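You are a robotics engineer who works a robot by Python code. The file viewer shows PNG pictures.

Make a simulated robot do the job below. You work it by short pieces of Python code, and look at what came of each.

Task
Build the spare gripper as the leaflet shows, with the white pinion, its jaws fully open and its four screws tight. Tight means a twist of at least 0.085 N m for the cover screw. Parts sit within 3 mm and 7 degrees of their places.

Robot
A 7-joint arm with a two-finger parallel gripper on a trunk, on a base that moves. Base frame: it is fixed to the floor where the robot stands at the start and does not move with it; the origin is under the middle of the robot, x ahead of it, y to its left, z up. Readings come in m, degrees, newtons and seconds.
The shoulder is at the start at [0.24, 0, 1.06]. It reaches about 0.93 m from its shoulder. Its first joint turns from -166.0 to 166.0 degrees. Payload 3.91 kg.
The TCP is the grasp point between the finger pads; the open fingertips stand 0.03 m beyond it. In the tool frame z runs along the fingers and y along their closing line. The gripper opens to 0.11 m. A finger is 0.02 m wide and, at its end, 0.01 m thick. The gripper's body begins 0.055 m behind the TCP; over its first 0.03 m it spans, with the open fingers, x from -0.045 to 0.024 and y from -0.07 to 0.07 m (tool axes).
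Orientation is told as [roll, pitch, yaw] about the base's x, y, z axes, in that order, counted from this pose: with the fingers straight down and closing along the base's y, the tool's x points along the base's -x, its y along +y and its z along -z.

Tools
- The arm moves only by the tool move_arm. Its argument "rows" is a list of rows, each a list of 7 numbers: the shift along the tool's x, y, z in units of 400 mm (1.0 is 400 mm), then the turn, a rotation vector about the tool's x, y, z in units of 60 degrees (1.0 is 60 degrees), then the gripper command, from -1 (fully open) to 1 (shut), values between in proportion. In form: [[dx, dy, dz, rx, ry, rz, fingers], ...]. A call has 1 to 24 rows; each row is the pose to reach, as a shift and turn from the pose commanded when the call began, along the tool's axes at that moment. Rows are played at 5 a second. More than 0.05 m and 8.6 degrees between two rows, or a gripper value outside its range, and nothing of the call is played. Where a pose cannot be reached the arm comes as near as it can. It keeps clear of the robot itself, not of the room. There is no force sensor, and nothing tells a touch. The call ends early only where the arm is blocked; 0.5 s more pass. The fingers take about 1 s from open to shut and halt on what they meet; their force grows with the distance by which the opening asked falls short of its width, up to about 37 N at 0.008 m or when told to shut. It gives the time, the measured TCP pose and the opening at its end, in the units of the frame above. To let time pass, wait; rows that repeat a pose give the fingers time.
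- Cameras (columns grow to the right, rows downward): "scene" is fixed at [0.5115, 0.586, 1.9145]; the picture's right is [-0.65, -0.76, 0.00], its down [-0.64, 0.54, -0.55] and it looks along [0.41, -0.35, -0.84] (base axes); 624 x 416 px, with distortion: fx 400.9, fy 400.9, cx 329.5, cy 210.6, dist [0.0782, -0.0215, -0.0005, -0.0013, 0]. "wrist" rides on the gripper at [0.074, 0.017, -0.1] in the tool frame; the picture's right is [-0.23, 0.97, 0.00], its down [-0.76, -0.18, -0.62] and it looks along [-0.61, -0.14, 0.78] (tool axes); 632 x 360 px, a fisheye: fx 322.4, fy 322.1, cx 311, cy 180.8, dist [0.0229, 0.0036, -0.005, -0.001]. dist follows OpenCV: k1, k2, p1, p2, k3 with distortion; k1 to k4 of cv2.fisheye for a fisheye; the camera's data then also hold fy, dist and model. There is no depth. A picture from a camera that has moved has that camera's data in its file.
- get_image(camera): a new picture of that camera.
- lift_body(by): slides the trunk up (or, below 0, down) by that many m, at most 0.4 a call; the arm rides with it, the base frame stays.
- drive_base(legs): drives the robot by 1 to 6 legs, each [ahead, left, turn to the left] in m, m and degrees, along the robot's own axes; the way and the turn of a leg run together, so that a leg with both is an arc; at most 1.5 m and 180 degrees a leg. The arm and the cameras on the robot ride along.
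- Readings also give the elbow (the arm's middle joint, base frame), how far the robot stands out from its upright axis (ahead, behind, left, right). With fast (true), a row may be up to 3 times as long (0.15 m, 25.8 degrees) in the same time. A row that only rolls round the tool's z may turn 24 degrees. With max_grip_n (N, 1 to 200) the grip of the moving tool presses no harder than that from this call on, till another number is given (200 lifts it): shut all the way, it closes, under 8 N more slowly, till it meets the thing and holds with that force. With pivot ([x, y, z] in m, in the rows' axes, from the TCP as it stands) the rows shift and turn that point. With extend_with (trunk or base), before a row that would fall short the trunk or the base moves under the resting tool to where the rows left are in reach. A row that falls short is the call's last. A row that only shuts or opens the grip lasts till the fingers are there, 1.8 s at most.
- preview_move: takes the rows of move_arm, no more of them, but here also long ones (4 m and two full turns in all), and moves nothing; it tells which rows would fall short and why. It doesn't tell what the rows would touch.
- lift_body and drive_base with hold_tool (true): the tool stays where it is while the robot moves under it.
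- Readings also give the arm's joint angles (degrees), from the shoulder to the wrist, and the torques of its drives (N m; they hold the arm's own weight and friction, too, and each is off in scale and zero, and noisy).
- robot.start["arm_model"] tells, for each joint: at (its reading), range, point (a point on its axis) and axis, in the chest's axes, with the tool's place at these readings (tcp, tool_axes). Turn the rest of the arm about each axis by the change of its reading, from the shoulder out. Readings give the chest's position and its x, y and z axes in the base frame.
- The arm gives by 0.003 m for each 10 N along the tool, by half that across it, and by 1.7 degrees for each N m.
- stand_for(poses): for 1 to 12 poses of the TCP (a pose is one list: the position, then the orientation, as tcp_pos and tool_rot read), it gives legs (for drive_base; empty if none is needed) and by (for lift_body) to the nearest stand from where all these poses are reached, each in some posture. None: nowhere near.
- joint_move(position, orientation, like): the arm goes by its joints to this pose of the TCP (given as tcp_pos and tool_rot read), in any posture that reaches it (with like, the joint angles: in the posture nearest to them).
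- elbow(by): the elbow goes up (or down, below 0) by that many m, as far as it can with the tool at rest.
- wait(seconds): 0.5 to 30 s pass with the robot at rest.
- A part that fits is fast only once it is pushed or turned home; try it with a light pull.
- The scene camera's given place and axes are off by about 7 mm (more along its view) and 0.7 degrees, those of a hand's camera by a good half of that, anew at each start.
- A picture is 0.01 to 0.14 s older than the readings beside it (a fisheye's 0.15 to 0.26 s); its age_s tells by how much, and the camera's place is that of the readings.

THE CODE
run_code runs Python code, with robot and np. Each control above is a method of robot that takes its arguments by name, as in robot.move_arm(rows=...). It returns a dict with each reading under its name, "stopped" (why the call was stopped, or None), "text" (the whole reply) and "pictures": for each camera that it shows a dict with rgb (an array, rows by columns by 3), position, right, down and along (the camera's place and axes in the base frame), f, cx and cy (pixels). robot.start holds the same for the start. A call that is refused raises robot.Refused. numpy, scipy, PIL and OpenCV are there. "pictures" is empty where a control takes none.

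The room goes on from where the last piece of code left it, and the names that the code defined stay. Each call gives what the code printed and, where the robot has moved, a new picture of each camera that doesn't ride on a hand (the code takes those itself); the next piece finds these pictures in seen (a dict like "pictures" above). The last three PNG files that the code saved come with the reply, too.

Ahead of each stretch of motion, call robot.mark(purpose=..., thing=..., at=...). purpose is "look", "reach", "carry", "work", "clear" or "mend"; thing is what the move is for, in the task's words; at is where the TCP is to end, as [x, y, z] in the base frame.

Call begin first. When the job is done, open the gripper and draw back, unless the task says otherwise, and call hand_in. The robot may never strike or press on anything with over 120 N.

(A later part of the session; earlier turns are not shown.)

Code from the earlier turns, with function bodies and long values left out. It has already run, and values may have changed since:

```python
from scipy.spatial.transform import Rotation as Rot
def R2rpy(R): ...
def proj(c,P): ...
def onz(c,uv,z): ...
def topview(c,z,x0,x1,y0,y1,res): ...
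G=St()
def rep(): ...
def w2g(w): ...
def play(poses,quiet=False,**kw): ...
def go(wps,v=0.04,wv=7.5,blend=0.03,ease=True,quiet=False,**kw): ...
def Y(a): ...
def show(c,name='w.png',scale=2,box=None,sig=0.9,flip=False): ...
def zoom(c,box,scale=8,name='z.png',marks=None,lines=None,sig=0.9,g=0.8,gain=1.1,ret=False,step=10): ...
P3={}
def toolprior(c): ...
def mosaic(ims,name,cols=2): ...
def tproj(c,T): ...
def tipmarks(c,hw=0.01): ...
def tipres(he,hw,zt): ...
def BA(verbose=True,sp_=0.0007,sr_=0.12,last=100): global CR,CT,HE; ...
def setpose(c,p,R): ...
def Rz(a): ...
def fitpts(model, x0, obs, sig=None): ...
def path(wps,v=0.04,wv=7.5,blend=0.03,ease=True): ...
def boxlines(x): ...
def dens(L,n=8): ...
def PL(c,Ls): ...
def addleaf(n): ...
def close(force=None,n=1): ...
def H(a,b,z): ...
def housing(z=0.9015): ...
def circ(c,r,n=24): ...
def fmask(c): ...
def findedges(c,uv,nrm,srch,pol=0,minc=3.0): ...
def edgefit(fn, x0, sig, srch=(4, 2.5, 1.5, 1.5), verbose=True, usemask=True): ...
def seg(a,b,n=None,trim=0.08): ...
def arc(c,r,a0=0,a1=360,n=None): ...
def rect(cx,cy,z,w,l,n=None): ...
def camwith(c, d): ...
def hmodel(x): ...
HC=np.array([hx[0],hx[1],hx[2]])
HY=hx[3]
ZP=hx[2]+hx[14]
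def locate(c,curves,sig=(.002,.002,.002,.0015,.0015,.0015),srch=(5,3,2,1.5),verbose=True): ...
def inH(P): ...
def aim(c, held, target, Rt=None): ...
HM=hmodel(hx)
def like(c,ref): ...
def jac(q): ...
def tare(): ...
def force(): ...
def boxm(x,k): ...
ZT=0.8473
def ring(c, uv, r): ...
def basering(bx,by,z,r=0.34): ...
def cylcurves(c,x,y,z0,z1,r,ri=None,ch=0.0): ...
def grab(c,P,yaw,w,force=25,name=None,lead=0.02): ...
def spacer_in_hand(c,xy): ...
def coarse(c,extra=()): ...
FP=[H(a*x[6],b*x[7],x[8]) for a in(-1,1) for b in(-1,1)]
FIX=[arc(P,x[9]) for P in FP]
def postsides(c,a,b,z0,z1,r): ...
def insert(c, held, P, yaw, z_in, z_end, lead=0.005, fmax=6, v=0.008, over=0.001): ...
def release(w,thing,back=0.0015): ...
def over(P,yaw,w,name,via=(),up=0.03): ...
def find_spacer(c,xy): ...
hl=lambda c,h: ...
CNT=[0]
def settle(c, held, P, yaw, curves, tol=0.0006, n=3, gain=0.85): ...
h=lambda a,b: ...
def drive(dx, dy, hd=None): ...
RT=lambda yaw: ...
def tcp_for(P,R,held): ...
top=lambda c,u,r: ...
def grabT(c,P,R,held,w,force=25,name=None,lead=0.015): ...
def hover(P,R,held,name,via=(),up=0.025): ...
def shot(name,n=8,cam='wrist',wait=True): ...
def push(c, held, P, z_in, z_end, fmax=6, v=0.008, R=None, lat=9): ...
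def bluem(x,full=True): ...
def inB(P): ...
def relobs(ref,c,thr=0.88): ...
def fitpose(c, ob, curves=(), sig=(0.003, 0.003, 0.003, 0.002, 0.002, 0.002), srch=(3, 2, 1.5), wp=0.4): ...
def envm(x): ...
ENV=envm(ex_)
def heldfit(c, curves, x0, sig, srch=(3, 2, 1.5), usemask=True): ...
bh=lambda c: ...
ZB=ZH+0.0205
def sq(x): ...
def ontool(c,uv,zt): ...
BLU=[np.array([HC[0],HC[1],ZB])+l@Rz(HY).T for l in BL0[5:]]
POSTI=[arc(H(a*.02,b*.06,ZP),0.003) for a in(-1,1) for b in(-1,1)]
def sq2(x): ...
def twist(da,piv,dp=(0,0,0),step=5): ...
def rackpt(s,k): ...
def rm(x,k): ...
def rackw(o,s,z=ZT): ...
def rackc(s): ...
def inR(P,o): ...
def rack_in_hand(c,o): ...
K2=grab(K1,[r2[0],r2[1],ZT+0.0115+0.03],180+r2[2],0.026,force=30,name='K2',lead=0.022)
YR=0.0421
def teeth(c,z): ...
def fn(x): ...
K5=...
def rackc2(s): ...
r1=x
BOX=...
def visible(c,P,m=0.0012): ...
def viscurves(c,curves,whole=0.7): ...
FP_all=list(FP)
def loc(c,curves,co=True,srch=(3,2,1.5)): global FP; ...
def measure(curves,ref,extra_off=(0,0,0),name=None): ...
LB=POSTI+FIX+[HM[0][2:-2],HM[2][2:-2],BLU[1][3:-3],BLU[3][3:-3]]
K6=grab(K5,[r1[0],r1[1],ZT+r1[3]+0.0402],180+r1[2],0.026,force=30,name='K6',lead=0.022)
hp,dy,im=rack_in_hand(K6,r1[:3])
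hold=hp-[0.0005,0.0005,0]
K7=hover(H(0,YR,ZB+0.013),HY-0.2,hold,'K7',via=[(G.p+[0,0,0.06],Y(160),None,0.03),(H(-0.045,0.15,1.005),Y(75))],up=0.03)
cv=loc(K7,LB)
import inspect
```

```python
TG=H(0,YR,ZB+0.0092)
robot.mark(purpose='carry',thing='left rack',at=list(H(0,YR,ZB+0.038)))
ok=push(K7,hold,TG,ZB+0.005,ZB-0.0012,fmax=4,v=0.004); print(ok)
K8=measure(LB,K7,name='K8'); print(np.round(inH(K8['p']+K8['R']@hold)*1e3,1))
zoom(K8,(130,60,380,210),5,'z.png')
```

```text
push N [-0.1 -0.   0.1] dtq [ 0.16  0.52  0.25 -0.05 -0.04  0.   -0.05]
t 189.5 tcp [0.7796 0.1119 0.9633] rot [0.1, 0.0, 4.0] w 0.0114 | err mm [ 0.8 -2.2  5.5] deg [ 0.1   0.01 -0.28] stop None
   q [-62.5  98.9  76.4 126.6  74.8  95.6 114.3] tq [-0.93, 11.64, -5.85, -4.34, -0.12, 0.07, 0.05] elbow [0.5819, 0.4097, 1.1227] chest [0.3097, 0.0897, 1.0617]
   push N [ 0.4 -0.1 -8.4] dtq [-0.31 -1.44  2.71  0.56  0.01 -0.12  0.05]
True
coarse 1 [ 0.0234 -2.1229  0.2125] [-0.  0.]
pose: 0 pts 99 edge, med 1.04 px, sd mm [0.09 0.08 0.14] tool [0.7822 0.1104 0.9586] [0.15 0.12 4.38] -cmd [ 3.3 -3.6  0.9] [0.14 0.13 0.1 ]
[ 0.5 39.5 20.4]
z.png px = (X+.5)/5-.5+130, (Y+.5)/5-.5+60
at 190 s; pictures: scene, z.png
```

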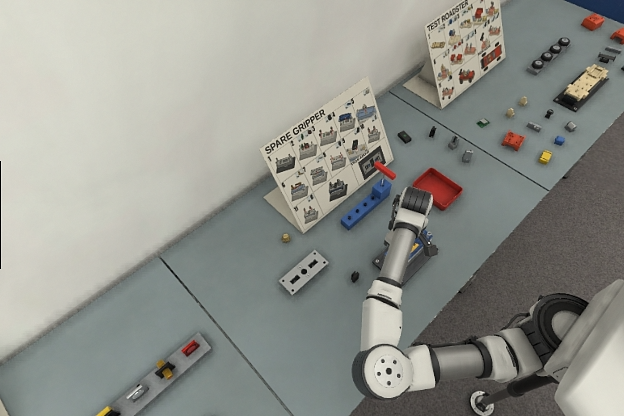

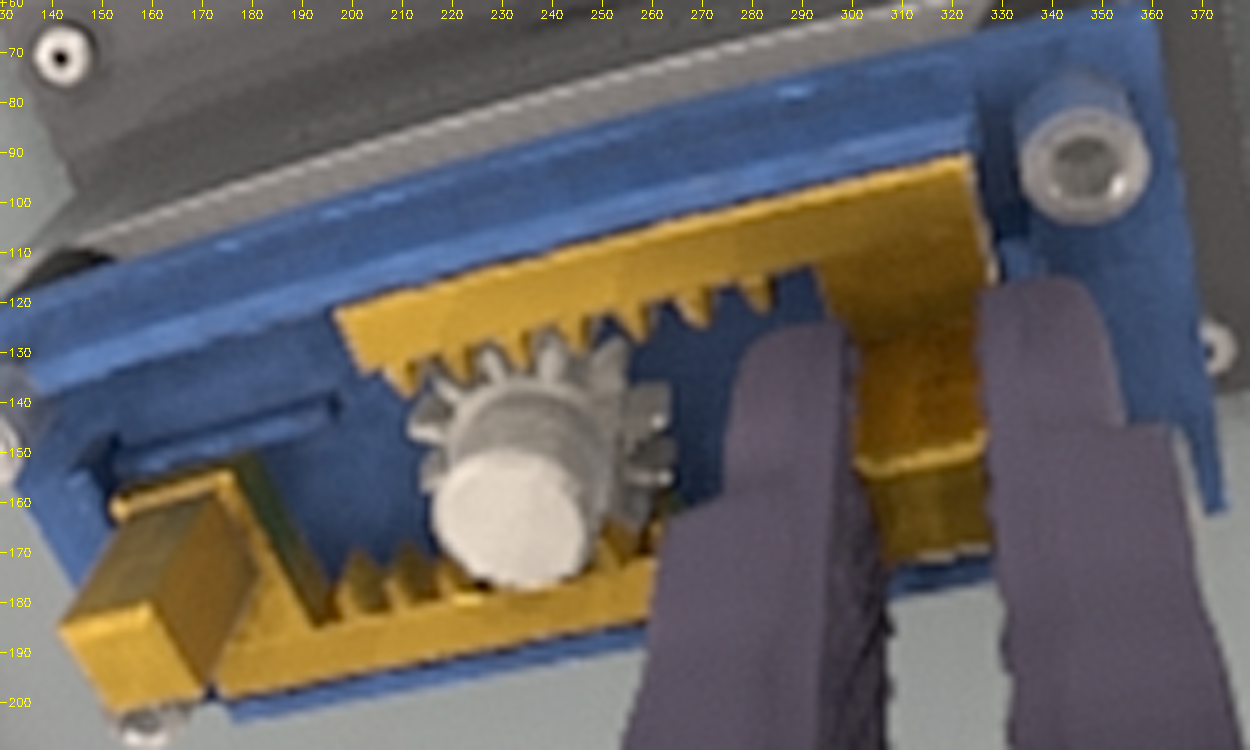

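```python
print(K7['p'],K7['cp'],K7['tp'],K8['cp'],K8['tp'])
import copy
c=K8
for dz in (0,0.002,0.004):
  for dy in (0,0.002):
    like(c,K7); setpose(c,c['p']+[0,-dy,dz],c['R']); cv=loc(c,LB,co=False); print(dz,dy,np.round(inH(c['p']+c['R']@hold)*1e3,1))
zoom(K8,(100,20,400,220),4,'z.png',lines=[proj(K8,l) for l in cv])
```

```text
[0.7815 0.1126 0.9706] [0.7789 0.1136 0.9708] [0.7806 0.112  0.9721] [0.7788 0.1141 0.9578] [0.7796 0.1119 0.9633]
pose: 0 pts 96 edge, med 1.35 px, sd mm [0.09 0.07 0.14] tool [0.782  0.1129 0.9595] [0.26 0.23 4.4 ] -cmd [ 3.1 -1.1  1.7] [0.24 0.25 0.13]
0 0 [ 0.4 42.1 21.2]
pose: 0 pts 98 edge, med 1.27 px, sd mm [0.09 0.08 0.14] tool [0.7822 0.1105 0.9586] [0.15 0.13 4.38] -cmd [ 3.3 -3.6  0.9] [0.14 0.14 0.11]
0 0.002 [ 0.5 39.5 20.4]
pose: 0 pts 120 edge, med 0.75 px, sd mm [0.08 0.07 0.12] tool [0.7811 0.1128 0.9619] [0.16 0.06 4.38] -cmd [ 2.2 -1.3  4.1] [0.16 0.07 0.1 ]
0.002 0 [-0.4 42.  23.6]
pose: 0 pts 99 edge, med 0.47 px, sd mm [0.09 0.09 0.14] tool [0.7821 0.1105 0.9588] [0.12 0.08 4.35] -cmd [ 3.3 -3.5  1. ] [0.11 0.09 0.08]
0.002 0.002 [ 0.4 39.6 20.5]
pose: 0 pts 120 edge, med 0.57 px, sd mm [0.08 0.07 0.12] tool [0.7811 0.1128 0.9619] [0.16 0.06 4.38] -cmd [ 2.2 -1.3  4.1] [0.16 0.07 0.1 ]
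0.004 0 [-0.4 42.  23.6]
pose: 0 pts 119 edge, med 1.80 px, sd mm [0.08 0.07 0.12] tool [0.7811 0.1128 0.9619] [0.16 0.07 4.38] -cmd [ 2.2 -1.3  4.1] [0.15 0.08 0.11]
0.004 0.002 [-0.4 42.  23.6]
z.png px = (X+.5)/4-.5+100, (Y+.5)/4-.5+20
at 190 s; pictures: z.png
```

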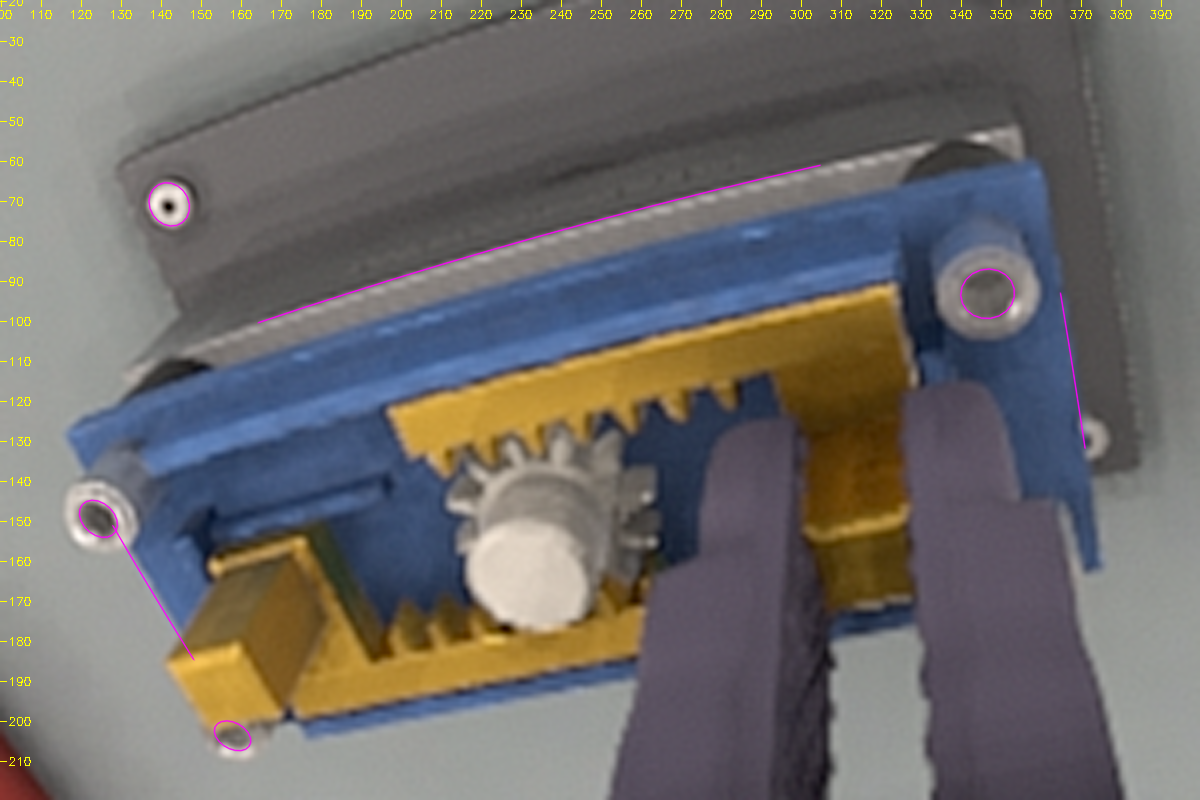

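```python
for k in sorted(k for k in globals() if k[0] in 'JKm' and k[1:].isdigit() and isinstance(globals()[k],dict)):
    c=globals()[k]
    if k[0] in 'JK' : print(k,np.round(inH(c['p'])*1e3,1),np.round(R2rpy(c['R']),1),'cmd z',round(c['cp'][2],4),'tcp z',round(c['tp'][2],4))
print(G.r['torques'] if 'torques' in G.r else G.r.keys())
```

```text
J1 [-0.8 -0.7 76.9] [ 0.1  0.1 12.3] cmd z 0.977 tcp z 0.979
J5 [-0.3 -1.2 59.9] [ 0.3  0.1 28.4] cmd z 0.9559 tcp z 0.9613
J6 [  4.5  59.8 122.3] [-0.   0.2 60. ] cmd z 1.0199 tcp z 1.0228
K1 [-110.7  221.1   25. ] [   0.     0.  -166.2] cmd z 0.925 tcp z 0.9276
K2 [-113.1  222.3  -11.2] [   0.     0.  -165.1] cmd z 0.8888 tcp z 0.89
K3 [ -0.8 -41.   76.1] [   0.1    0.1 -176.5] cmd z 0.9747 tcp z 0.9783
K4 [ -1.8 -40.5  59.9] [  -0.3    0.2 -175.2] cmd z 0.9582 tcp z 0.9643
K5 [-53.5 248.4  22. ] [  0.    0.  167.6] cmd z 0.9215 tcp z 0.923
K6 [-55.5 249.2 -12. ] [  0.    0.  167.2] cmd z 0.8876 tcp z 0.8889
K7 [ 0.6 41.5 70.6] [-0.  -0.   4.4] cmd z 0.9708 tcp z 0.9721
K8 [ 0.2 41.7 61.8] [0.2 0.1 4.4] cmd z 0.9578 tcp z 0.9633
dict_keys(['stopped', 'text', 'clock', 'tcp_pos', 'tool_rot', 'grip_width', 'joint angles', 'joint torques', 'elbow', 'trunk travel left (down, up)', 'robot x, y, heading', 'stands out', 'chest position', 'chest axes', 'pictures'])
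at 190 s; pictures: none, as the robot has not moved
```

```python
release(0.02,'left rack',0.003)
go([(G.p+[0,0,0.028],None,None,0.03)],quiet=True); rep()
K9=measure(LB,K7,name='K9')
zoom(K9,(100,40,400,240),4,'z.png',lines=[proj(K9,l) for l in K9['cv']])
show(K9,'w.png')
```

```text
t 192.0 tcp [0.7803 0.1116 0.989 ] rot [0.1, 0.0, 4.1] w 0.0205 | err mm [ 1.5 -2.5  0.2] deg [ 0.1   0.01 -0.18] stop None
   q [-62.4 100.7  73.  125.1  71.5  97.5 114.5] tq [-0.22, 12.81, -7.82, -5.1, -0.04, 0.12, -0.03] elbow [0.5829, 0.405, 1.1379] chest [0.31, 0.0898, 1.0614]
coarse 1 [-1.2276 -0.4696  0.0044] [-0. -0.]
pose: 0 pts 121 edge, med 0.48 px, sd mm [0.1  0.09 0.14] tool [0.7808 0.1119 0.9882] [0.08 0.05 4.27] -cmd [ 2.  -2.2 -0.6] [ 0.08  0.06 -0.  ]
z.png px = (X+.5)/4-.5+100, (Y+.5)/4-.5+40
at 193 s; pictures: scene, z.png, w.png
```

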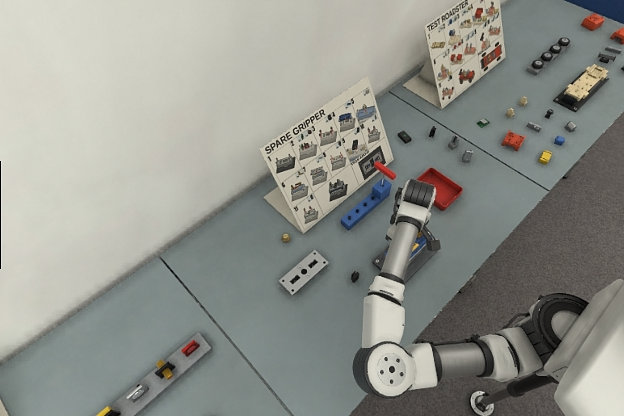

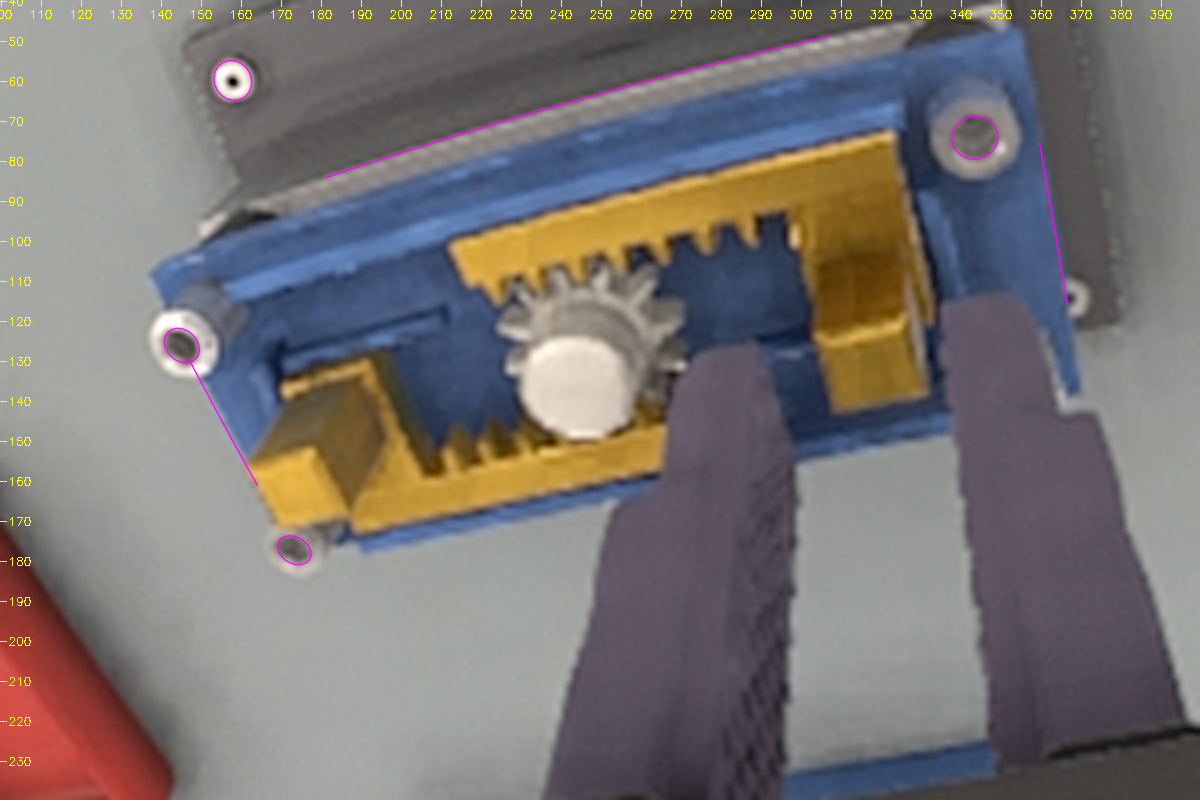

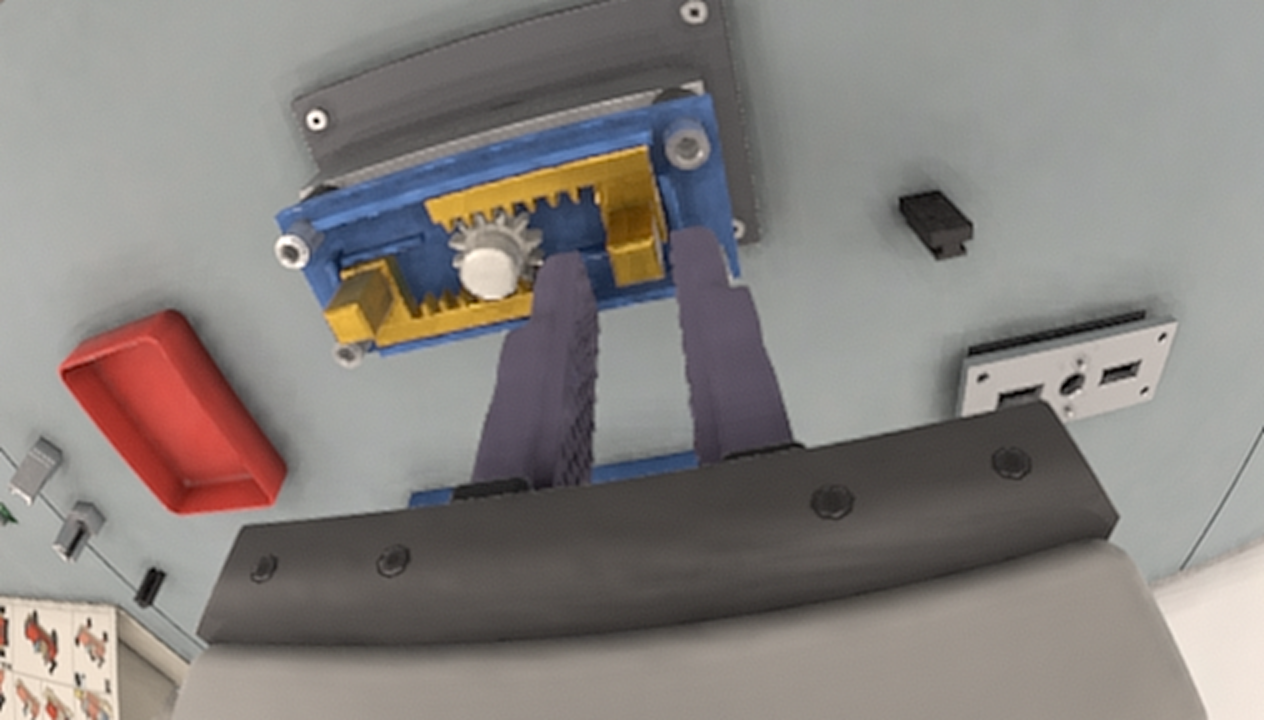

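```python
def ih(c,uv,z): return np.round(inH(onz(c,uv,z))*1e3,1)
for z in (ZB+0.0076,):
    for uv in [(212,100),(323,72.5),(298,92),(170,135.5),(193,127.5),(189,173)]: print(uv,ih(K9,uv,z))
for z in (ZB+0.028,ZB+0.030,ZB+0.032):
    print(z,[list(ih(K9,uv,z)[:2]) for uv in [(304,124),(327,119),(332,138),(309,143),(162.5,156),(178,151),(187,168),(171,173)]])
a=zoom(K9,(470,145,600,220),9,'z.png')
for k in ('cNR','cFR','cNL','cFL'): print(k,P3[k],proj(K9,P3[k]))
print([k for k in P3])
print(BOX)
```

```text
(212, 100) [-21.5 -14.   28.1]
(323, 72.5) [-21.4  49.8  28.1]
(298, 92) [-13.5  34.2  28.1]
(170, 135.5) [ -7.2 -49.8  28.1]
(193, 127.5) [ -8.1 -32.5  28.1]
(189, 173) [ 22.6 -50.3  28.1]
0.9485232291364477 [[np.float64(-3.9), np.float64(35.5)], [np.float64(-4.0), np.float64(47.4)], [np.float64(7.4), np.float64(47.6)], [np.float64(7.6), np.float64(35.3)], [np.float64(-4.9), np.float64(-47.8)], [np.float64(-5.5), np.float64(-36.7)], [np.float64(6.6), np.float64(-36.7)], [np.float64(7.4), np.float64(-48.4)]]
0.9505232291364477 [[np.float64(-4.9), np.float64(35.8)], [np.float64(-5.0), np.float64(47.5)], [np.float64(6.2), np.float64(47.7)], [np.float64(6.4), np.float64(35.6)], [np.float64(-5.9), np.float64(-46.3)], [np.float64(-6.5), np.float64(-35.4)], [np.float64(5.4), np.float64(-35.4)], [np.float64(6.2), np.float64(-47.0)]]
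0.9525232291364477 [[np.float64(-5.9), np.float64(36.1)], [np.float64(-6.0), np.float64(47.6)], [np.float64(5.0), np.float64(47.9)], [np.float64(5.3), np.float64(35.9)], [np.float64(-6.9), np.float64(-44.9)], [np.float64(-7.4), np.float64(-34.1)], [np.float64(4.3), np.float64(-34.1)], [np.float64(5.1), np.float64(-45.5)]]
z.png px = (X+.5)/9-.5+470, (Y+.5)/9-.5+145
cNR [0.914  0.2718 0.8679] [[491.4629 188.8305]]
cFR [0.9532 0.2743 0.8685] [[486.3621 216.5461]]
cNL [0.9046 0.3917 0.8686] [[581.9171 168.5722]]
cFL [0.9447 0.3956 0.8675] [[572.8266 194.9692]]
['lf0', 'lf1', 'lf2', 'lf3', 'lf4', 'lf5', 'lf6', 'lf7', 'lf8', 'lf9', 'lf10', 'lf11', 'lf12', 'lf13', 'lf14', 'lf15', 'lf16', 'lf17', 'lf18', 'lf19', 'lf20', 'lf21', 'lf22', 'lf23', 'lf24', 'lf25', 'lf26', 'lf27', 'lf28', 'lf29', 'lf30', 'lf31', 'lf32', 'lf33', 'lf34', 'lf35', 'lf36', 'lf37', 'lf38', 'lf39', 'lf40', 'lf41', 'lf42', 'lf43', 'lf44', 'lf45', 'lf46', 'lf47', 'lf48', 'lf49', 'lf50', 'lf51', 'lf52', 'lf53', 'lf54', 'lf55', 'lf56', 'lf57', 'lf58', 'lf59', 'lf60', 'lf61', 'lf62', 'lf63', 'lf64', 'lf65', 'lf66', 'lf67', 'lf68', 'lf69', 'lf70', 'lf71', 'lf72', 'lf73', 'lf74', 'lf75', 'lf76', 'lf77', 'lf78', 'lf79', 'lf80', 'lf81', 'lf82', 'lf83', 'lf84', 'lf85', 'lf86', 'lf87', 'lf88', 'lf89', 'lf90', 'lf91', 'lf92', 'lf93', 'lf94', 'lf95', 'lf96', 'lf97', 'lf98', 'lf99', 'lf100', 'lf101', 'lf102', 'lf103', 'lf104', 'lf105', 'lf106', 'lf107', 'lf108', 'lf109', 'lf110', 'lf111', 'lf112', 'lf113', 'lf114', 'lf115', 'lf116', 'lf117', 'lf118', 'lf119', 'lf120', 'lf121', 'lf122', 'lf123', 'lf124', 'lf125', 'lf126', 'lf127', 'lf128', 'lf129', 'lf130', 'lf131', 'lf132', 'lf133', 'lf134', 'lf135', 'lf136', 'lf137', 'lf138', 'lf139', 'lf140', 'lf141', 'lf142', 'lf143', 'lf144', 'lf145', 'lf146', 'lf147', 'lf148', 'lf149',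 'lf150', 'lf151', 'lf152', 'lf153', 'lf154', 'fNR', 'fNL', 'fFR', 'pNR', 'pNL', 'pFR', 'pFL', 'fFL', 'cFR', 'cNR', 'cFL', 'cNL', 'cC', 's1', 's2', 's3', 's4', 'bNLb', 'bNLt', 'bFLt', 'sp1', 'sp2', 'sp3', 'sp4', 'bh', 'g1', 'g2', 'g3', 'g4', 'kFL', 'kFR', 'kNR', 'kNL', 'lFL', 'lFR', 'v1', 'v2', 'v3']
[(-0.029, 0.029, -0.069, 0.069, -0.042, -0.0005), (-0.029, 0.029, -0.069, 0.069, 0.016, 0.02), (-0.0263, -0.0225, -0.051, 0.051, 0.02, 0.029), (0.0225, 0.0263, -0.051, 0.051, 0.02, 0.029)]
at 193 s; pictures: z.png
```

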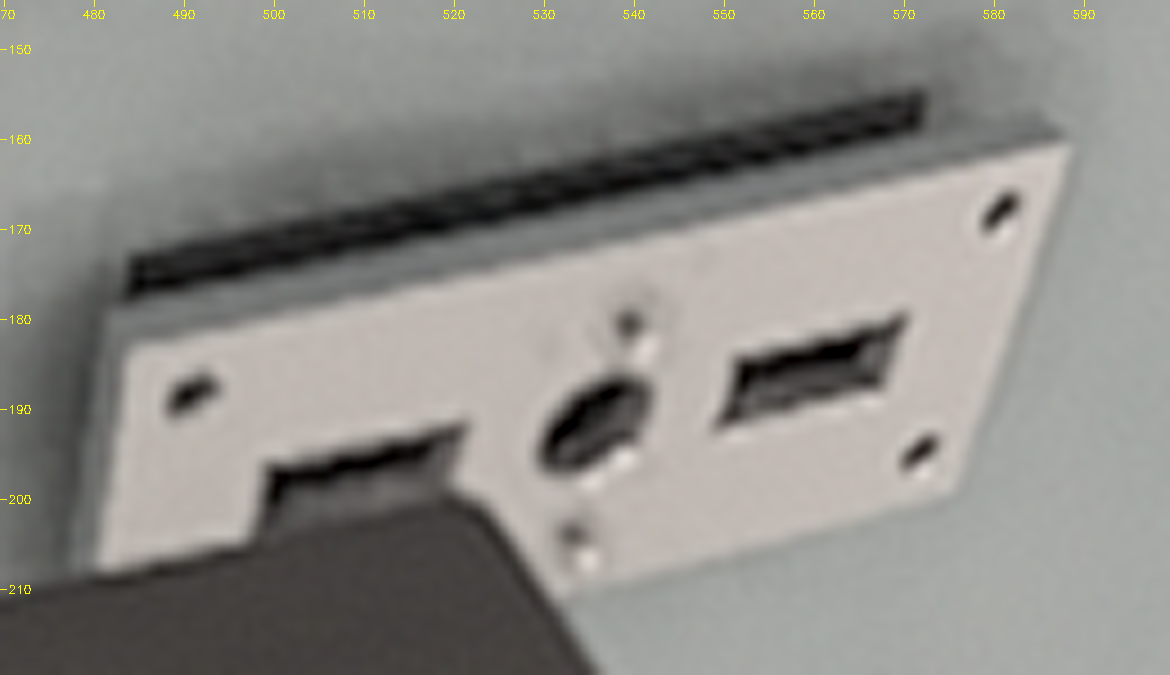

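```python
CC=np.mean([P3[k] for k in ('cNR','cFR','cNL','cFL')],0); print(CC)
robot.mark(purpose='reach',thing='cover',at=[CC[0],CC[1],0.888])
M1=over([CC[0],CC[1],0.8675+0.03+0.018],94.4,0.074,'M1',via=[(np.array([0.81,0.155,1.0]),Y(20),w2g(0.074))],up=0.03)
show(M1,'w.png')
```

```text
[0.9291 0.3334 0.8681]
t 196.2 tcp [0.9313 0.3319 0.9143] rot [0.3, 0.2, 94.3] w 0.0742 | err mm [ 4.7 -2.  -0.2] deg [-0.22  0.28 -0.1 ] stop None
   q [-63.2  98.5  90.6  85.9  81.4  90.2  67.3] tq [-1.15, 18.18, -9.08, -3.74, -0.06, 0.15, -0.03] elbow [0.5763, 0.4123, 1.113] chest [0.31, 0.0897, 1.0615]
at 197 s; pictures: scene, w.png
```

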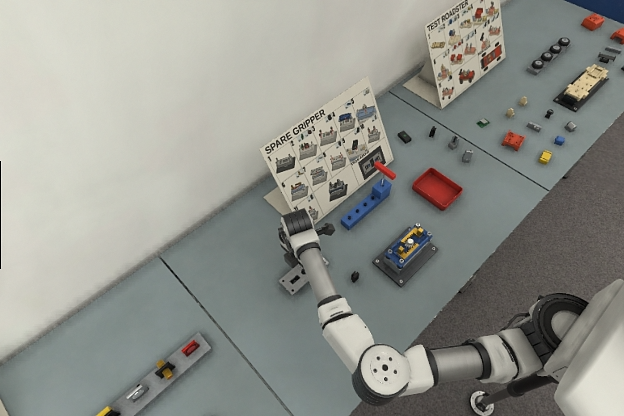

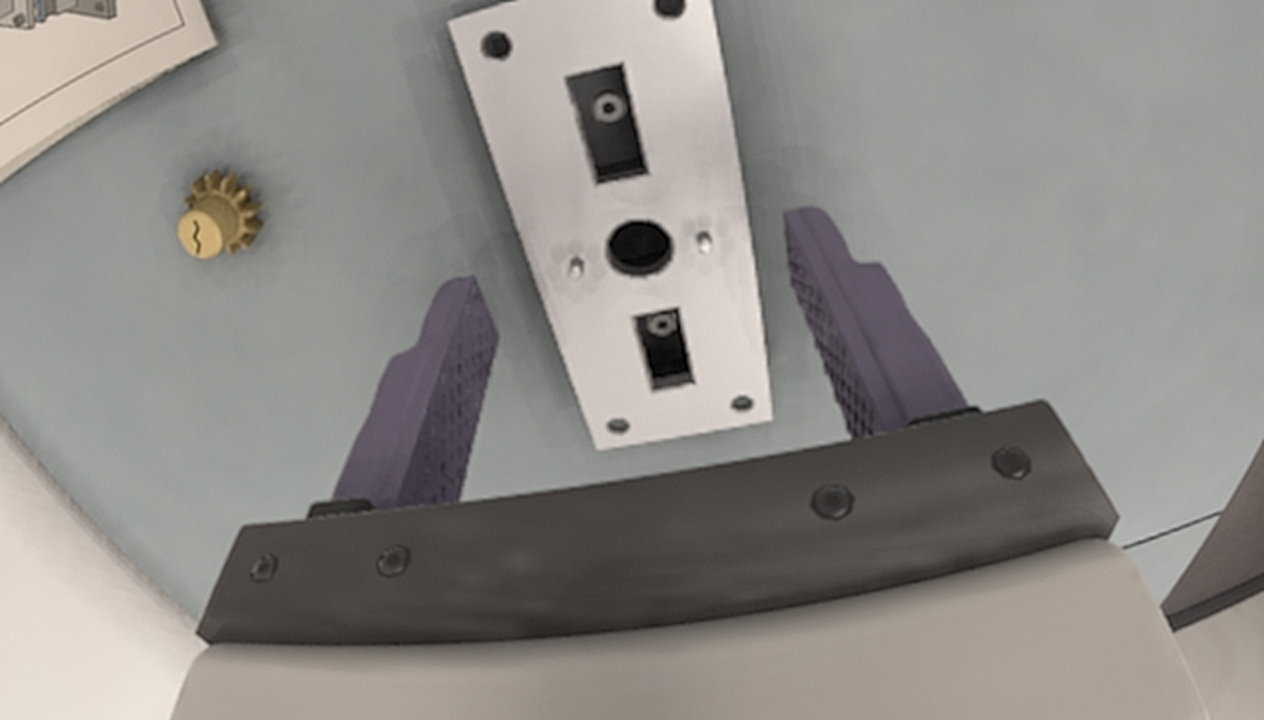

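```python
obs=[(M1,(0.02,0.06),(248,22.5)),(M1,(-0.02,0.06),(334.5,2.0)),(M1,(0.02,-0.06),(309,212.5)),(M1,(-0.02,-0.06),(371,201.2)),(M1,(0,0),(320,124))]
# image: near-camera side is bottom?
for k in ('cNR','cFR','cNL','cFL'): print(k,proj(M1,P3[k]))
zoom(M1,(215,0,400,230),5,'z.png')
```

```text
cNR [[329.2579  -1.2736]]
cFR [[245.0665  18.5315]]
cNL [[367.7357 198.8826]]
cFL [[305.7078 209.4511]]
z.png px = (X+.5)/5-.5+215, (Y+.5)/5-.5+0
at 197 s; pictures: z.png
```

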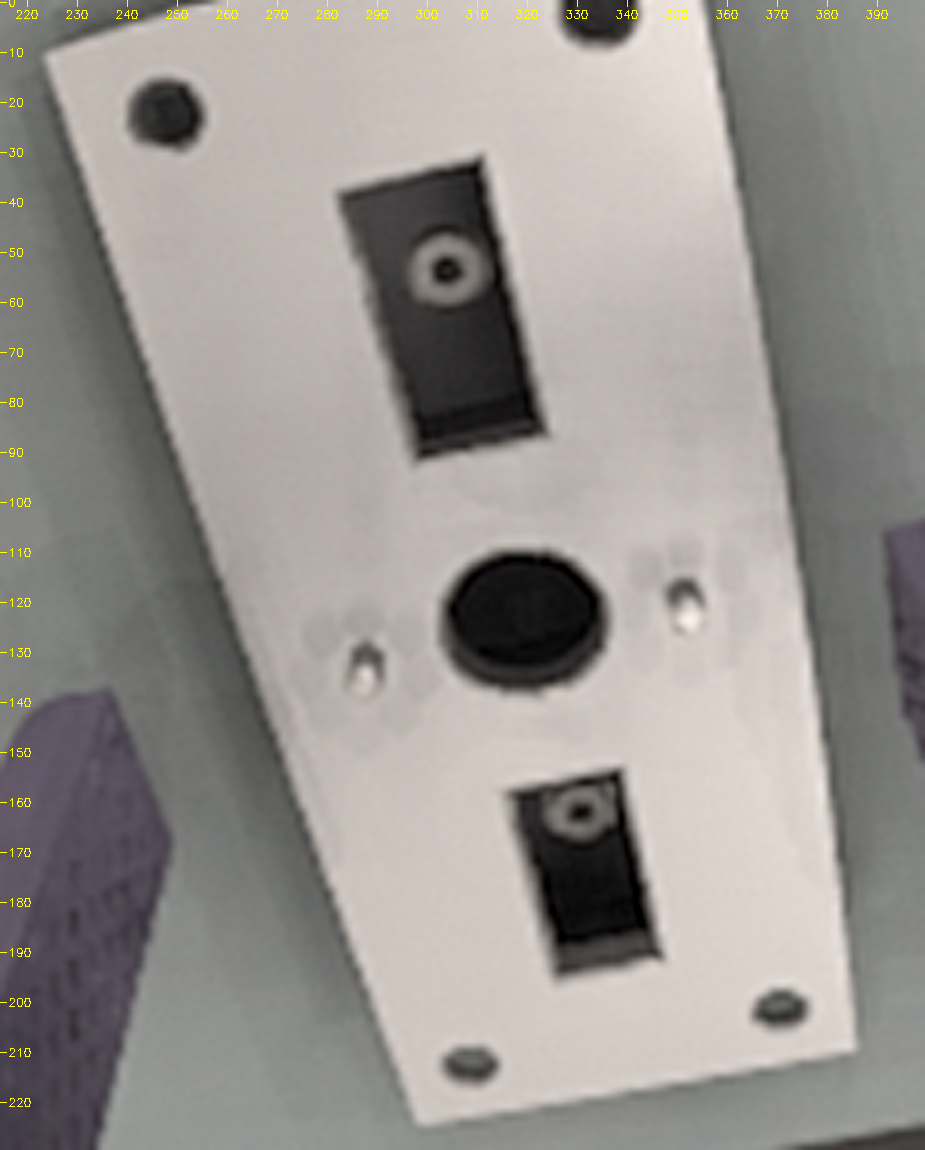

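```python
obs=[(M1,(0.02,-0.06),(248,22.5)),(M1,(-0.02,-0.06),(334.5,2.0)),(M1,(0.02,0.06),(309,212.5)),(M1,(-0.02,0.06),(371,201.2)),(M1,(0,0),(320,124))]
x=fitpts(lambda x,k:x[:3]+Rz(x[3])@[k[0],k[1],0],[*CC,4.4],obs)
def covm(s):
    W,L,rh,rc,sw,s0,s1=s
    return rect(0,0,0,W,L)+[arc([i*0.02,j*0.06,0],rh) for i in(-1,1) for j in(-1,1)]+[arc([0,0,0],rc)]+[l for j in (-1,1) for l in rect(0,j*(s0+s1)/2,0,sw,s1-s0,6)]
for uv in [(282,38),(311.5,31),(324,86.5),(297.5,92),(316,157.5),(339,153.5),(347,191.5),(325.5,195.5),(288,135.5),(352.5,123),(288,131),(352,118)]: print(uv,np.round(Rz(-x[3])@(onz(M1,uv,x[2])-x[:3])*1e3,1))
xx=edgefit(lambda y:[(M1,proj(M1,y[:3]+l@Rot.from_rotvec(y[3:6]).as_matrix().T)) for l in covm(y[6:])],np.r_[x[:3],0,0,np.radians(x[3]),0.058,0.138,0.0034,0.009,0.014,0.02,0.049],[.002,.002,.002,.005,.005,.02,.001,.001,.001,.001,.001,.002,.002],srch=(3,2,1.5))
print(np.degrees(xx[3:6]),xx[6:]*1e3)
zoom(M1,(215,0,400,230),4,'z.png',lines=[proj(M1,xx[:3]+l@Rot.from_rotvec(xx[3:6]).as_matrix().T) for l in covm(xx[6:])])
```

```text
fit [0.9273 0.3346 0.87   4.4441] 
 sd [0.0001 0.0002 0.0003 0.099 ] 
 res px [ 0.2  0.2  0.  -0.4  0.1 -0.4  0.   0.1 -0.3  0.4]
(282, 38) [  7.  -48.8   0. ]
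(311.5, 31) [ -7.  -48.8   0. ]
(324, 86.5) [ -6.6 -20.3   0. ]
(297.5, 92) [  6.8 -20.4   0. ]
(316, 157.5) [ 6.5 20.   0. ]
(339, 153.5) [-6.5 20.2  0. ]
(347, 191.5) [-6.4 48.5  0. ]
(325.5, 195.5) [ 6.9 48.6  0. ]
(288, 135.5) [18.   2.7  0. ]
(352.5, 123) [-16.9   2.9   0. ]
(288, 131) [17.2  0.   0. ]
(352, 118) [-17.2  -0.    0. ]
edgefit n=309 med 0.15 px
  x [ 0.9275  0.3345  0.87    0.0057 -0.0047  0.0769  0.0585  0.1385  0.0034  0.0087  0.0134  0.0202  0.0486] 
 sd [0.     0.0001 0.0001 0.0016 0.0026 0.0004 0.0001 0.0002 0.     0.0001 0.0001 0.0001 0.0001]
[ 0.3267 -0.2698  4.4038] [ 58.5461 138.5077   3.411    8.7063  13.3718  20.1781  48.6015]
z.png px = (X+.5)/4-.5+215, (Y+.5)/4-.5+0
at 197 s; pictures: z.png
```

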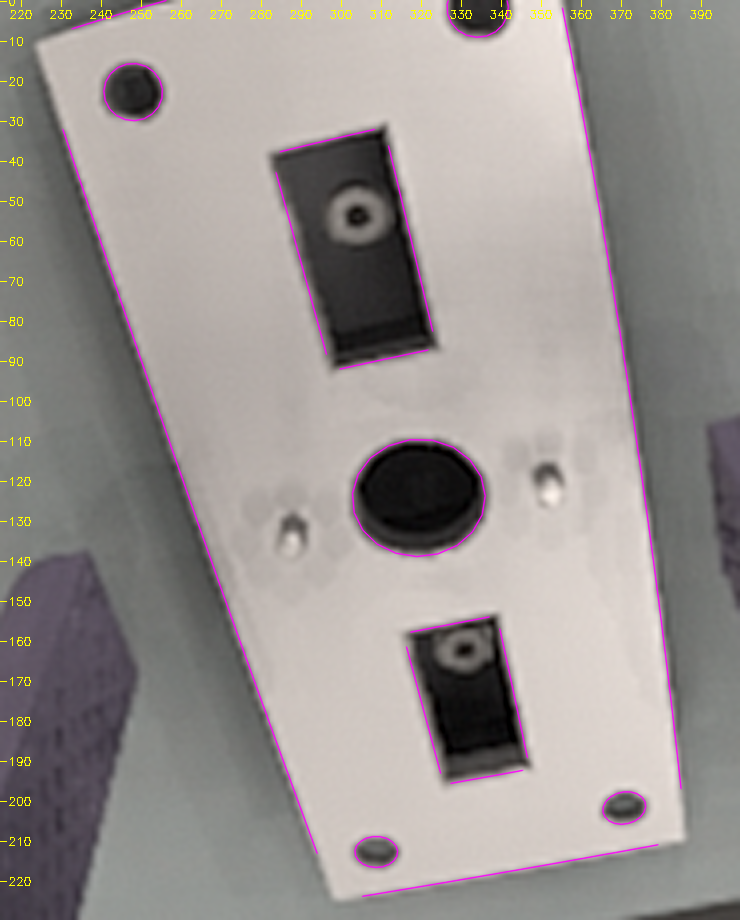

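```python
COV=covm([0.0585,0.1385,0.0034,0.0087,0.0134,0.0202,0.0486]); CX=xx.copy()
C9=np.mean([onz(K9,uv,0.8675) for uv in [(491,188.3),(580.7,168)]],0); 
print('block near edge',[np.round(Rz(-4.4)@(onz(K9,uv,ZT)-C9)*1e3-[20,0,0],1) for uv in [(484,173),(572,154.5)]])
for t in (0.004,0.005,0.006): print('cover lower edge',t,[np.round(Rz(-4.4)@(onz(K9,uv,0.8675-t)-C9)*1e3-[20,0,0],1) for uv in [(481.5,179),(585,157.5)]])
print('cover upper edge',[np.round(Rz(-4.4)@(onz(K9,uv,0.8675)-C9)*1e3-[20,0,0],1) for uv in [(483.5,183),(588.5,160.3)]])
```

```text
block near edge [array([-24.1, -59.4, -20.2]), array([-24.3,  60.1, -20.2])]
cover lower edge 0.004 [array([-31.4, -70.2,  -4. ]), array([-30.2,  66.2,  -4. ])]
cover lower edge 0.005 [array([-30.5, -69.7,  -5. ]), array([-29.3,  67.3,  -5. ])]
cover lower edge 0.006 [array([-29.6, -69.1,  -6. ]), array([-28.4,  68.5,  -6. ])]
cover upper edge [array([-29.3, -69.5,   0. ]), array([-28.7,  69.2,   0. ])]
at 197 s; pictures: none, as the robot has not moved
```

```python
M2=grab(M1,[CX[0],CX[1],CX[2]+0.019],94.4,0.070,force=30,name='M2',lead=0.012)
print(G.r['grip_width'])
hp,hR=heldfit(M2,COV,np.r_[CX[:3],0,0,np.radians(4.4)],[.002,.002,.002,.01,.01,.02],srch=(5,3,2,1.5)); print(hp,Rot.from_matrix((M2['R']@hR)).as_rotvec(degrees=True))
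zoom(M2,(170,0,450,260),4,'z.png',lines=[proj(M2,M2['p']+(hp+l@hR.T)@M2['R'].T) for l in COV])
```

```text
t 198.9 tcp [0.9277 0.3334 0.8893] rot [0.3, 0.2, 94.3] w 0.0578 | err mm [ 2.7 -1.6  1.3] deg [-0.22  0.28 -0.1 ] stop None
   q [-63.6  96.7  92.3  86.7  83.   88.3  67.2] tq [-0.54, 18.53, -9.32, -4.03, -0.18, 0.28, 0.01] elbow [0.5775, 0.4129, 1.1051] chest [0.31, 0.0897, 1.0615]
0.0578
edgefit n=198 med 0.15 px
  x [ 0.9278  0.3339  0.8682  0.005  -0.0158  0.0763] 
 sd [0.     0.     0.0001 0.0016 0.0044 0.0005]
[ 0.0007 -0.0002  0.0207] [ 0.2893 -0.9058  4.3703]
z.png px = (X+.5)/4-.5+170, (Y+.5)/4-.5+0
at 199 s; pictures: scene, z.png
```

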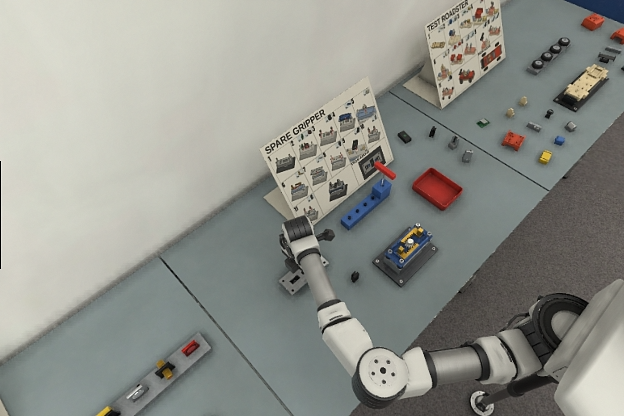

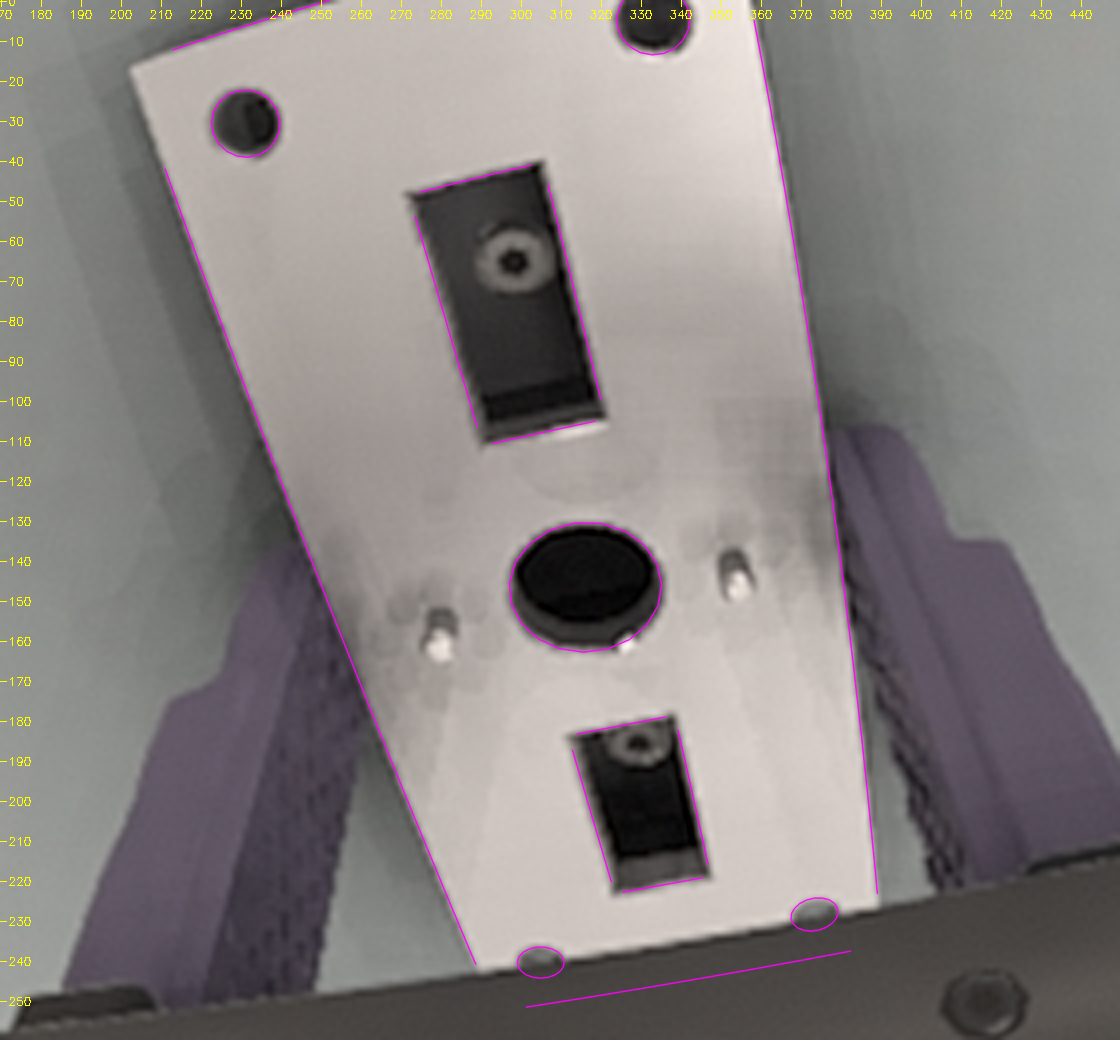

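```python
hold=hp.copy(); ZR=ZB+0.030
TG=H(0,0,ZR+0.006+0.004)
robot.mark(purpose='carry',thing='cover',at=list(H(0,0,ZP+0.006+0.0207)))
p0=G.p.copy()
M3=hover(TG,94.48,hold,'M3',via=[(p0+[0,0,0.02],None,None,0.02),(p0+[-0.02,-0.03,0.09],None),(np.array([0.85,0.19,1.01]),None)],up=0.022)
show(M3,'w.png')
```

```text
t 202.5 tcp [0.7836 0.0717 0.9817] rot [0.1, 0.1, 94.4] w 0.0578 | err mm [ 2.2 -0.7  1.5] deg [-0.11  0.09 -0.08] stop None
   q [-57.6 107.   77.7 124.7  68.9  90.   21. ] tq [-1.09, 12.81, -8.57, -5.52, -0.07, 0.09, 0.05] elbow [0.6041, 0.3844, 1.1717] chest [0.31, 0.0897, 1.0616]
at 203 s; pictures: scene, w.png
```

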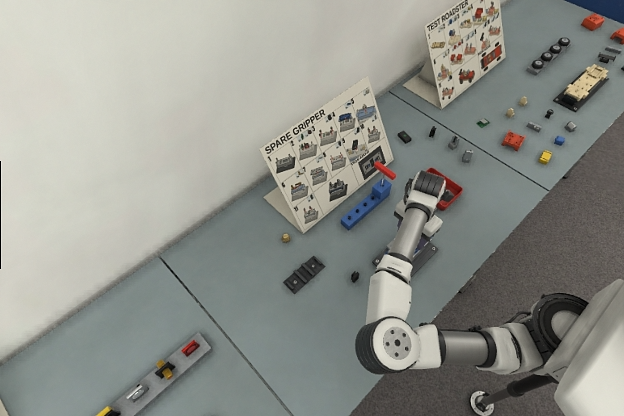

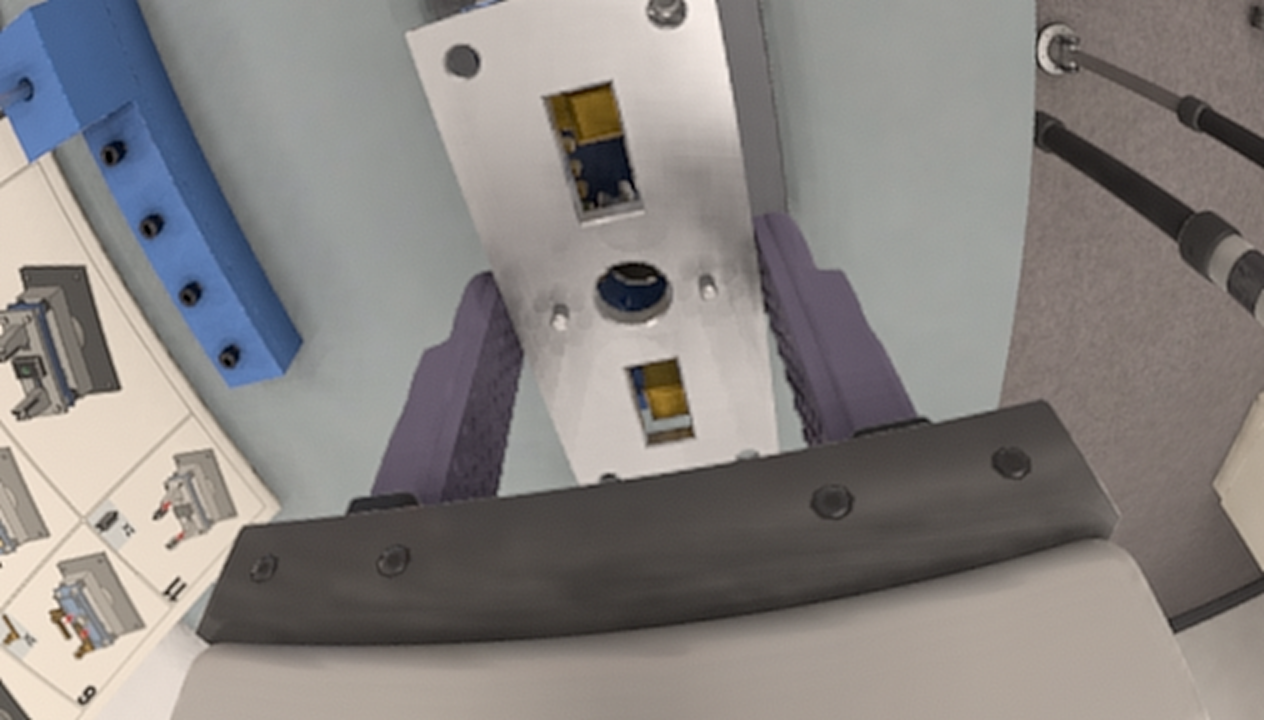

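```python
for k in sorted(k for k in globals() if k[0] in 'ABCDEFGHIJKLMm' and k[1:].isdigit() and isinstance(globals()[k],dict) and 'R' in globals()[k]):
    c=globals()[k]; y=R2rpy(c['R'])[2]
    if abs(y-94)<25 and np.linalg.norm(inH(c['p'])[:2])<0.1: print(k,np.round(inH(c['p'])*1e3,1),np.round(R2rpy(c['R']),1),np.round((c['p']-c['cp'])*1e3,1))
hp,hR=heldfit(M3,COV,np.r_[M3['p']+M3['R']@hold,0,0,np.radians(4.4)],[.002,.002,.002,.01,.01,.02],srch=(3,2,1.5)); print(hp,Rot.from_matrix((M3['R']@hR)).as_rotvec(degrees=True))
PT=[l for j in(-1,1) for l in [H(*p) for p in []]]
def HH(l): return np.array([H(p[0],p[1],p[2]) for p in l])
RP=[HH(l) for j in (-1,1) for l in rect(0,j*0.0417,ZR,0.0115,0.0115,6)]
zoom(M3,(200,0,400,240),5,'z.png',lines=[proj(M3,l) for l in RP+FIX+POSTI])
print(len(ENV),[np.round(l[[0,-1]],3).tolist() for l in ENV])
```

```text
D1 [  0.3 -10.   66. ] [-0.   0.1 94.4] [ 2.3 -0.   1. ]
D2 [-0.6 -9.6 46.4] [-0.1  0.1 94.8] [2.  0.5 0.3]
D3 [-0.6 -9.6 33.1] [-0.1  0.2 94.8] [ 1.9 -0.3  5.4]
F1 [ 21.3 -63.2  79.4] [-0.  -0.1 94.6] [ 3.7 -1.5 -0.2]
F2 [ 19.9 -61.6  34.4] [-0.   0.1 94.6] [ 3.8 -1.   2.2]
F3 [-22.9 -61.2  79. ] [-0.   0.  94.5] [ 0.3 -0.9  0.6]
F4 [-18.4 -60.2  65.5] [-0.   0.  94.5] [2.  0.6 4.8]
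F5 [-21.  -59.8  33.8] [ 0.  -0.2 94.3] [ 1.1  0.8 -0.2]
F6 [18.7 53.  73.5] [  0.1 -14.9  94.5] [ 0.9  0.6 -0.3]
F7 [19.4 53.8 36. ] [ -0.1 -15.1  94.5] [ 2.5  1.2 -0.2]
F8 [-20.2  56.7  71.4] [  0.2 -15.   94.5] [ 2.8  2.2 -1.5]
F9 [-20.3  55.3  35.4] [  0.3 -14.9  94.5] [ 2.8  1.6 -0.6]
H3 [ 0.1 -0.3 72.6] [ 0.1  0.1 94.4] [ 2.6  0.2 -0.3]
H4 [-0.4 -0.8 64.4] [ 0.1  0.1 94.5] [ 2.4 -0.9 -0.7]
H5 [ 0.1  0.1 65.2] [ 0.2  0.1 94.5] [ 2.8 -1.   0.1]
H6 [-1.5  2.  62.1] [ 0.1 -0.  94.3] [1.1 0.7 1.5]
H7 [ 0.1  0.5 45.6] [ 0.2  0.1 94.6] [ 2.7 -0.5  2. ]
H8 [-0.3  0.3 46.6] [ 0.2  0.1 94.6] [ 2.4 -0.7  6.1]
M3 [-0.2  0.7 81.2] [ 0.   0.  94.5] [ 2.5 -0.5  1. ]
edgefit n=196 med 0.18 px
  x [ 0.7842  0.0712  0.9605  0.0019 -0.0029  0.0772] 
 sd [0.     0.     0.0001 0.0016 0.0047 0.0005]
[ 0.0007 -0.0003  0.0208] [ 0.1089 -0.1687  4.4209]
z.png px = (X+.5)/5-.5+200, (Y+.5)/5-.5+0
5 [[[0.629, -0.114, 0.847], [0.6, 0.264, 0.847]], [[0.735, -0.004, 0.855], [0.724, 0.138, 0.855]], [[0.731, 0.152, 0.855], [0.824, 0.159, 0.855]], [[0.833, 0.146, 0.855], [0.845, 0.005, 0.855]], [[0.837, -0.01, 0.855], [0.745, -0.017, 0.855]]]
at 203 s; pictures: z.png
```

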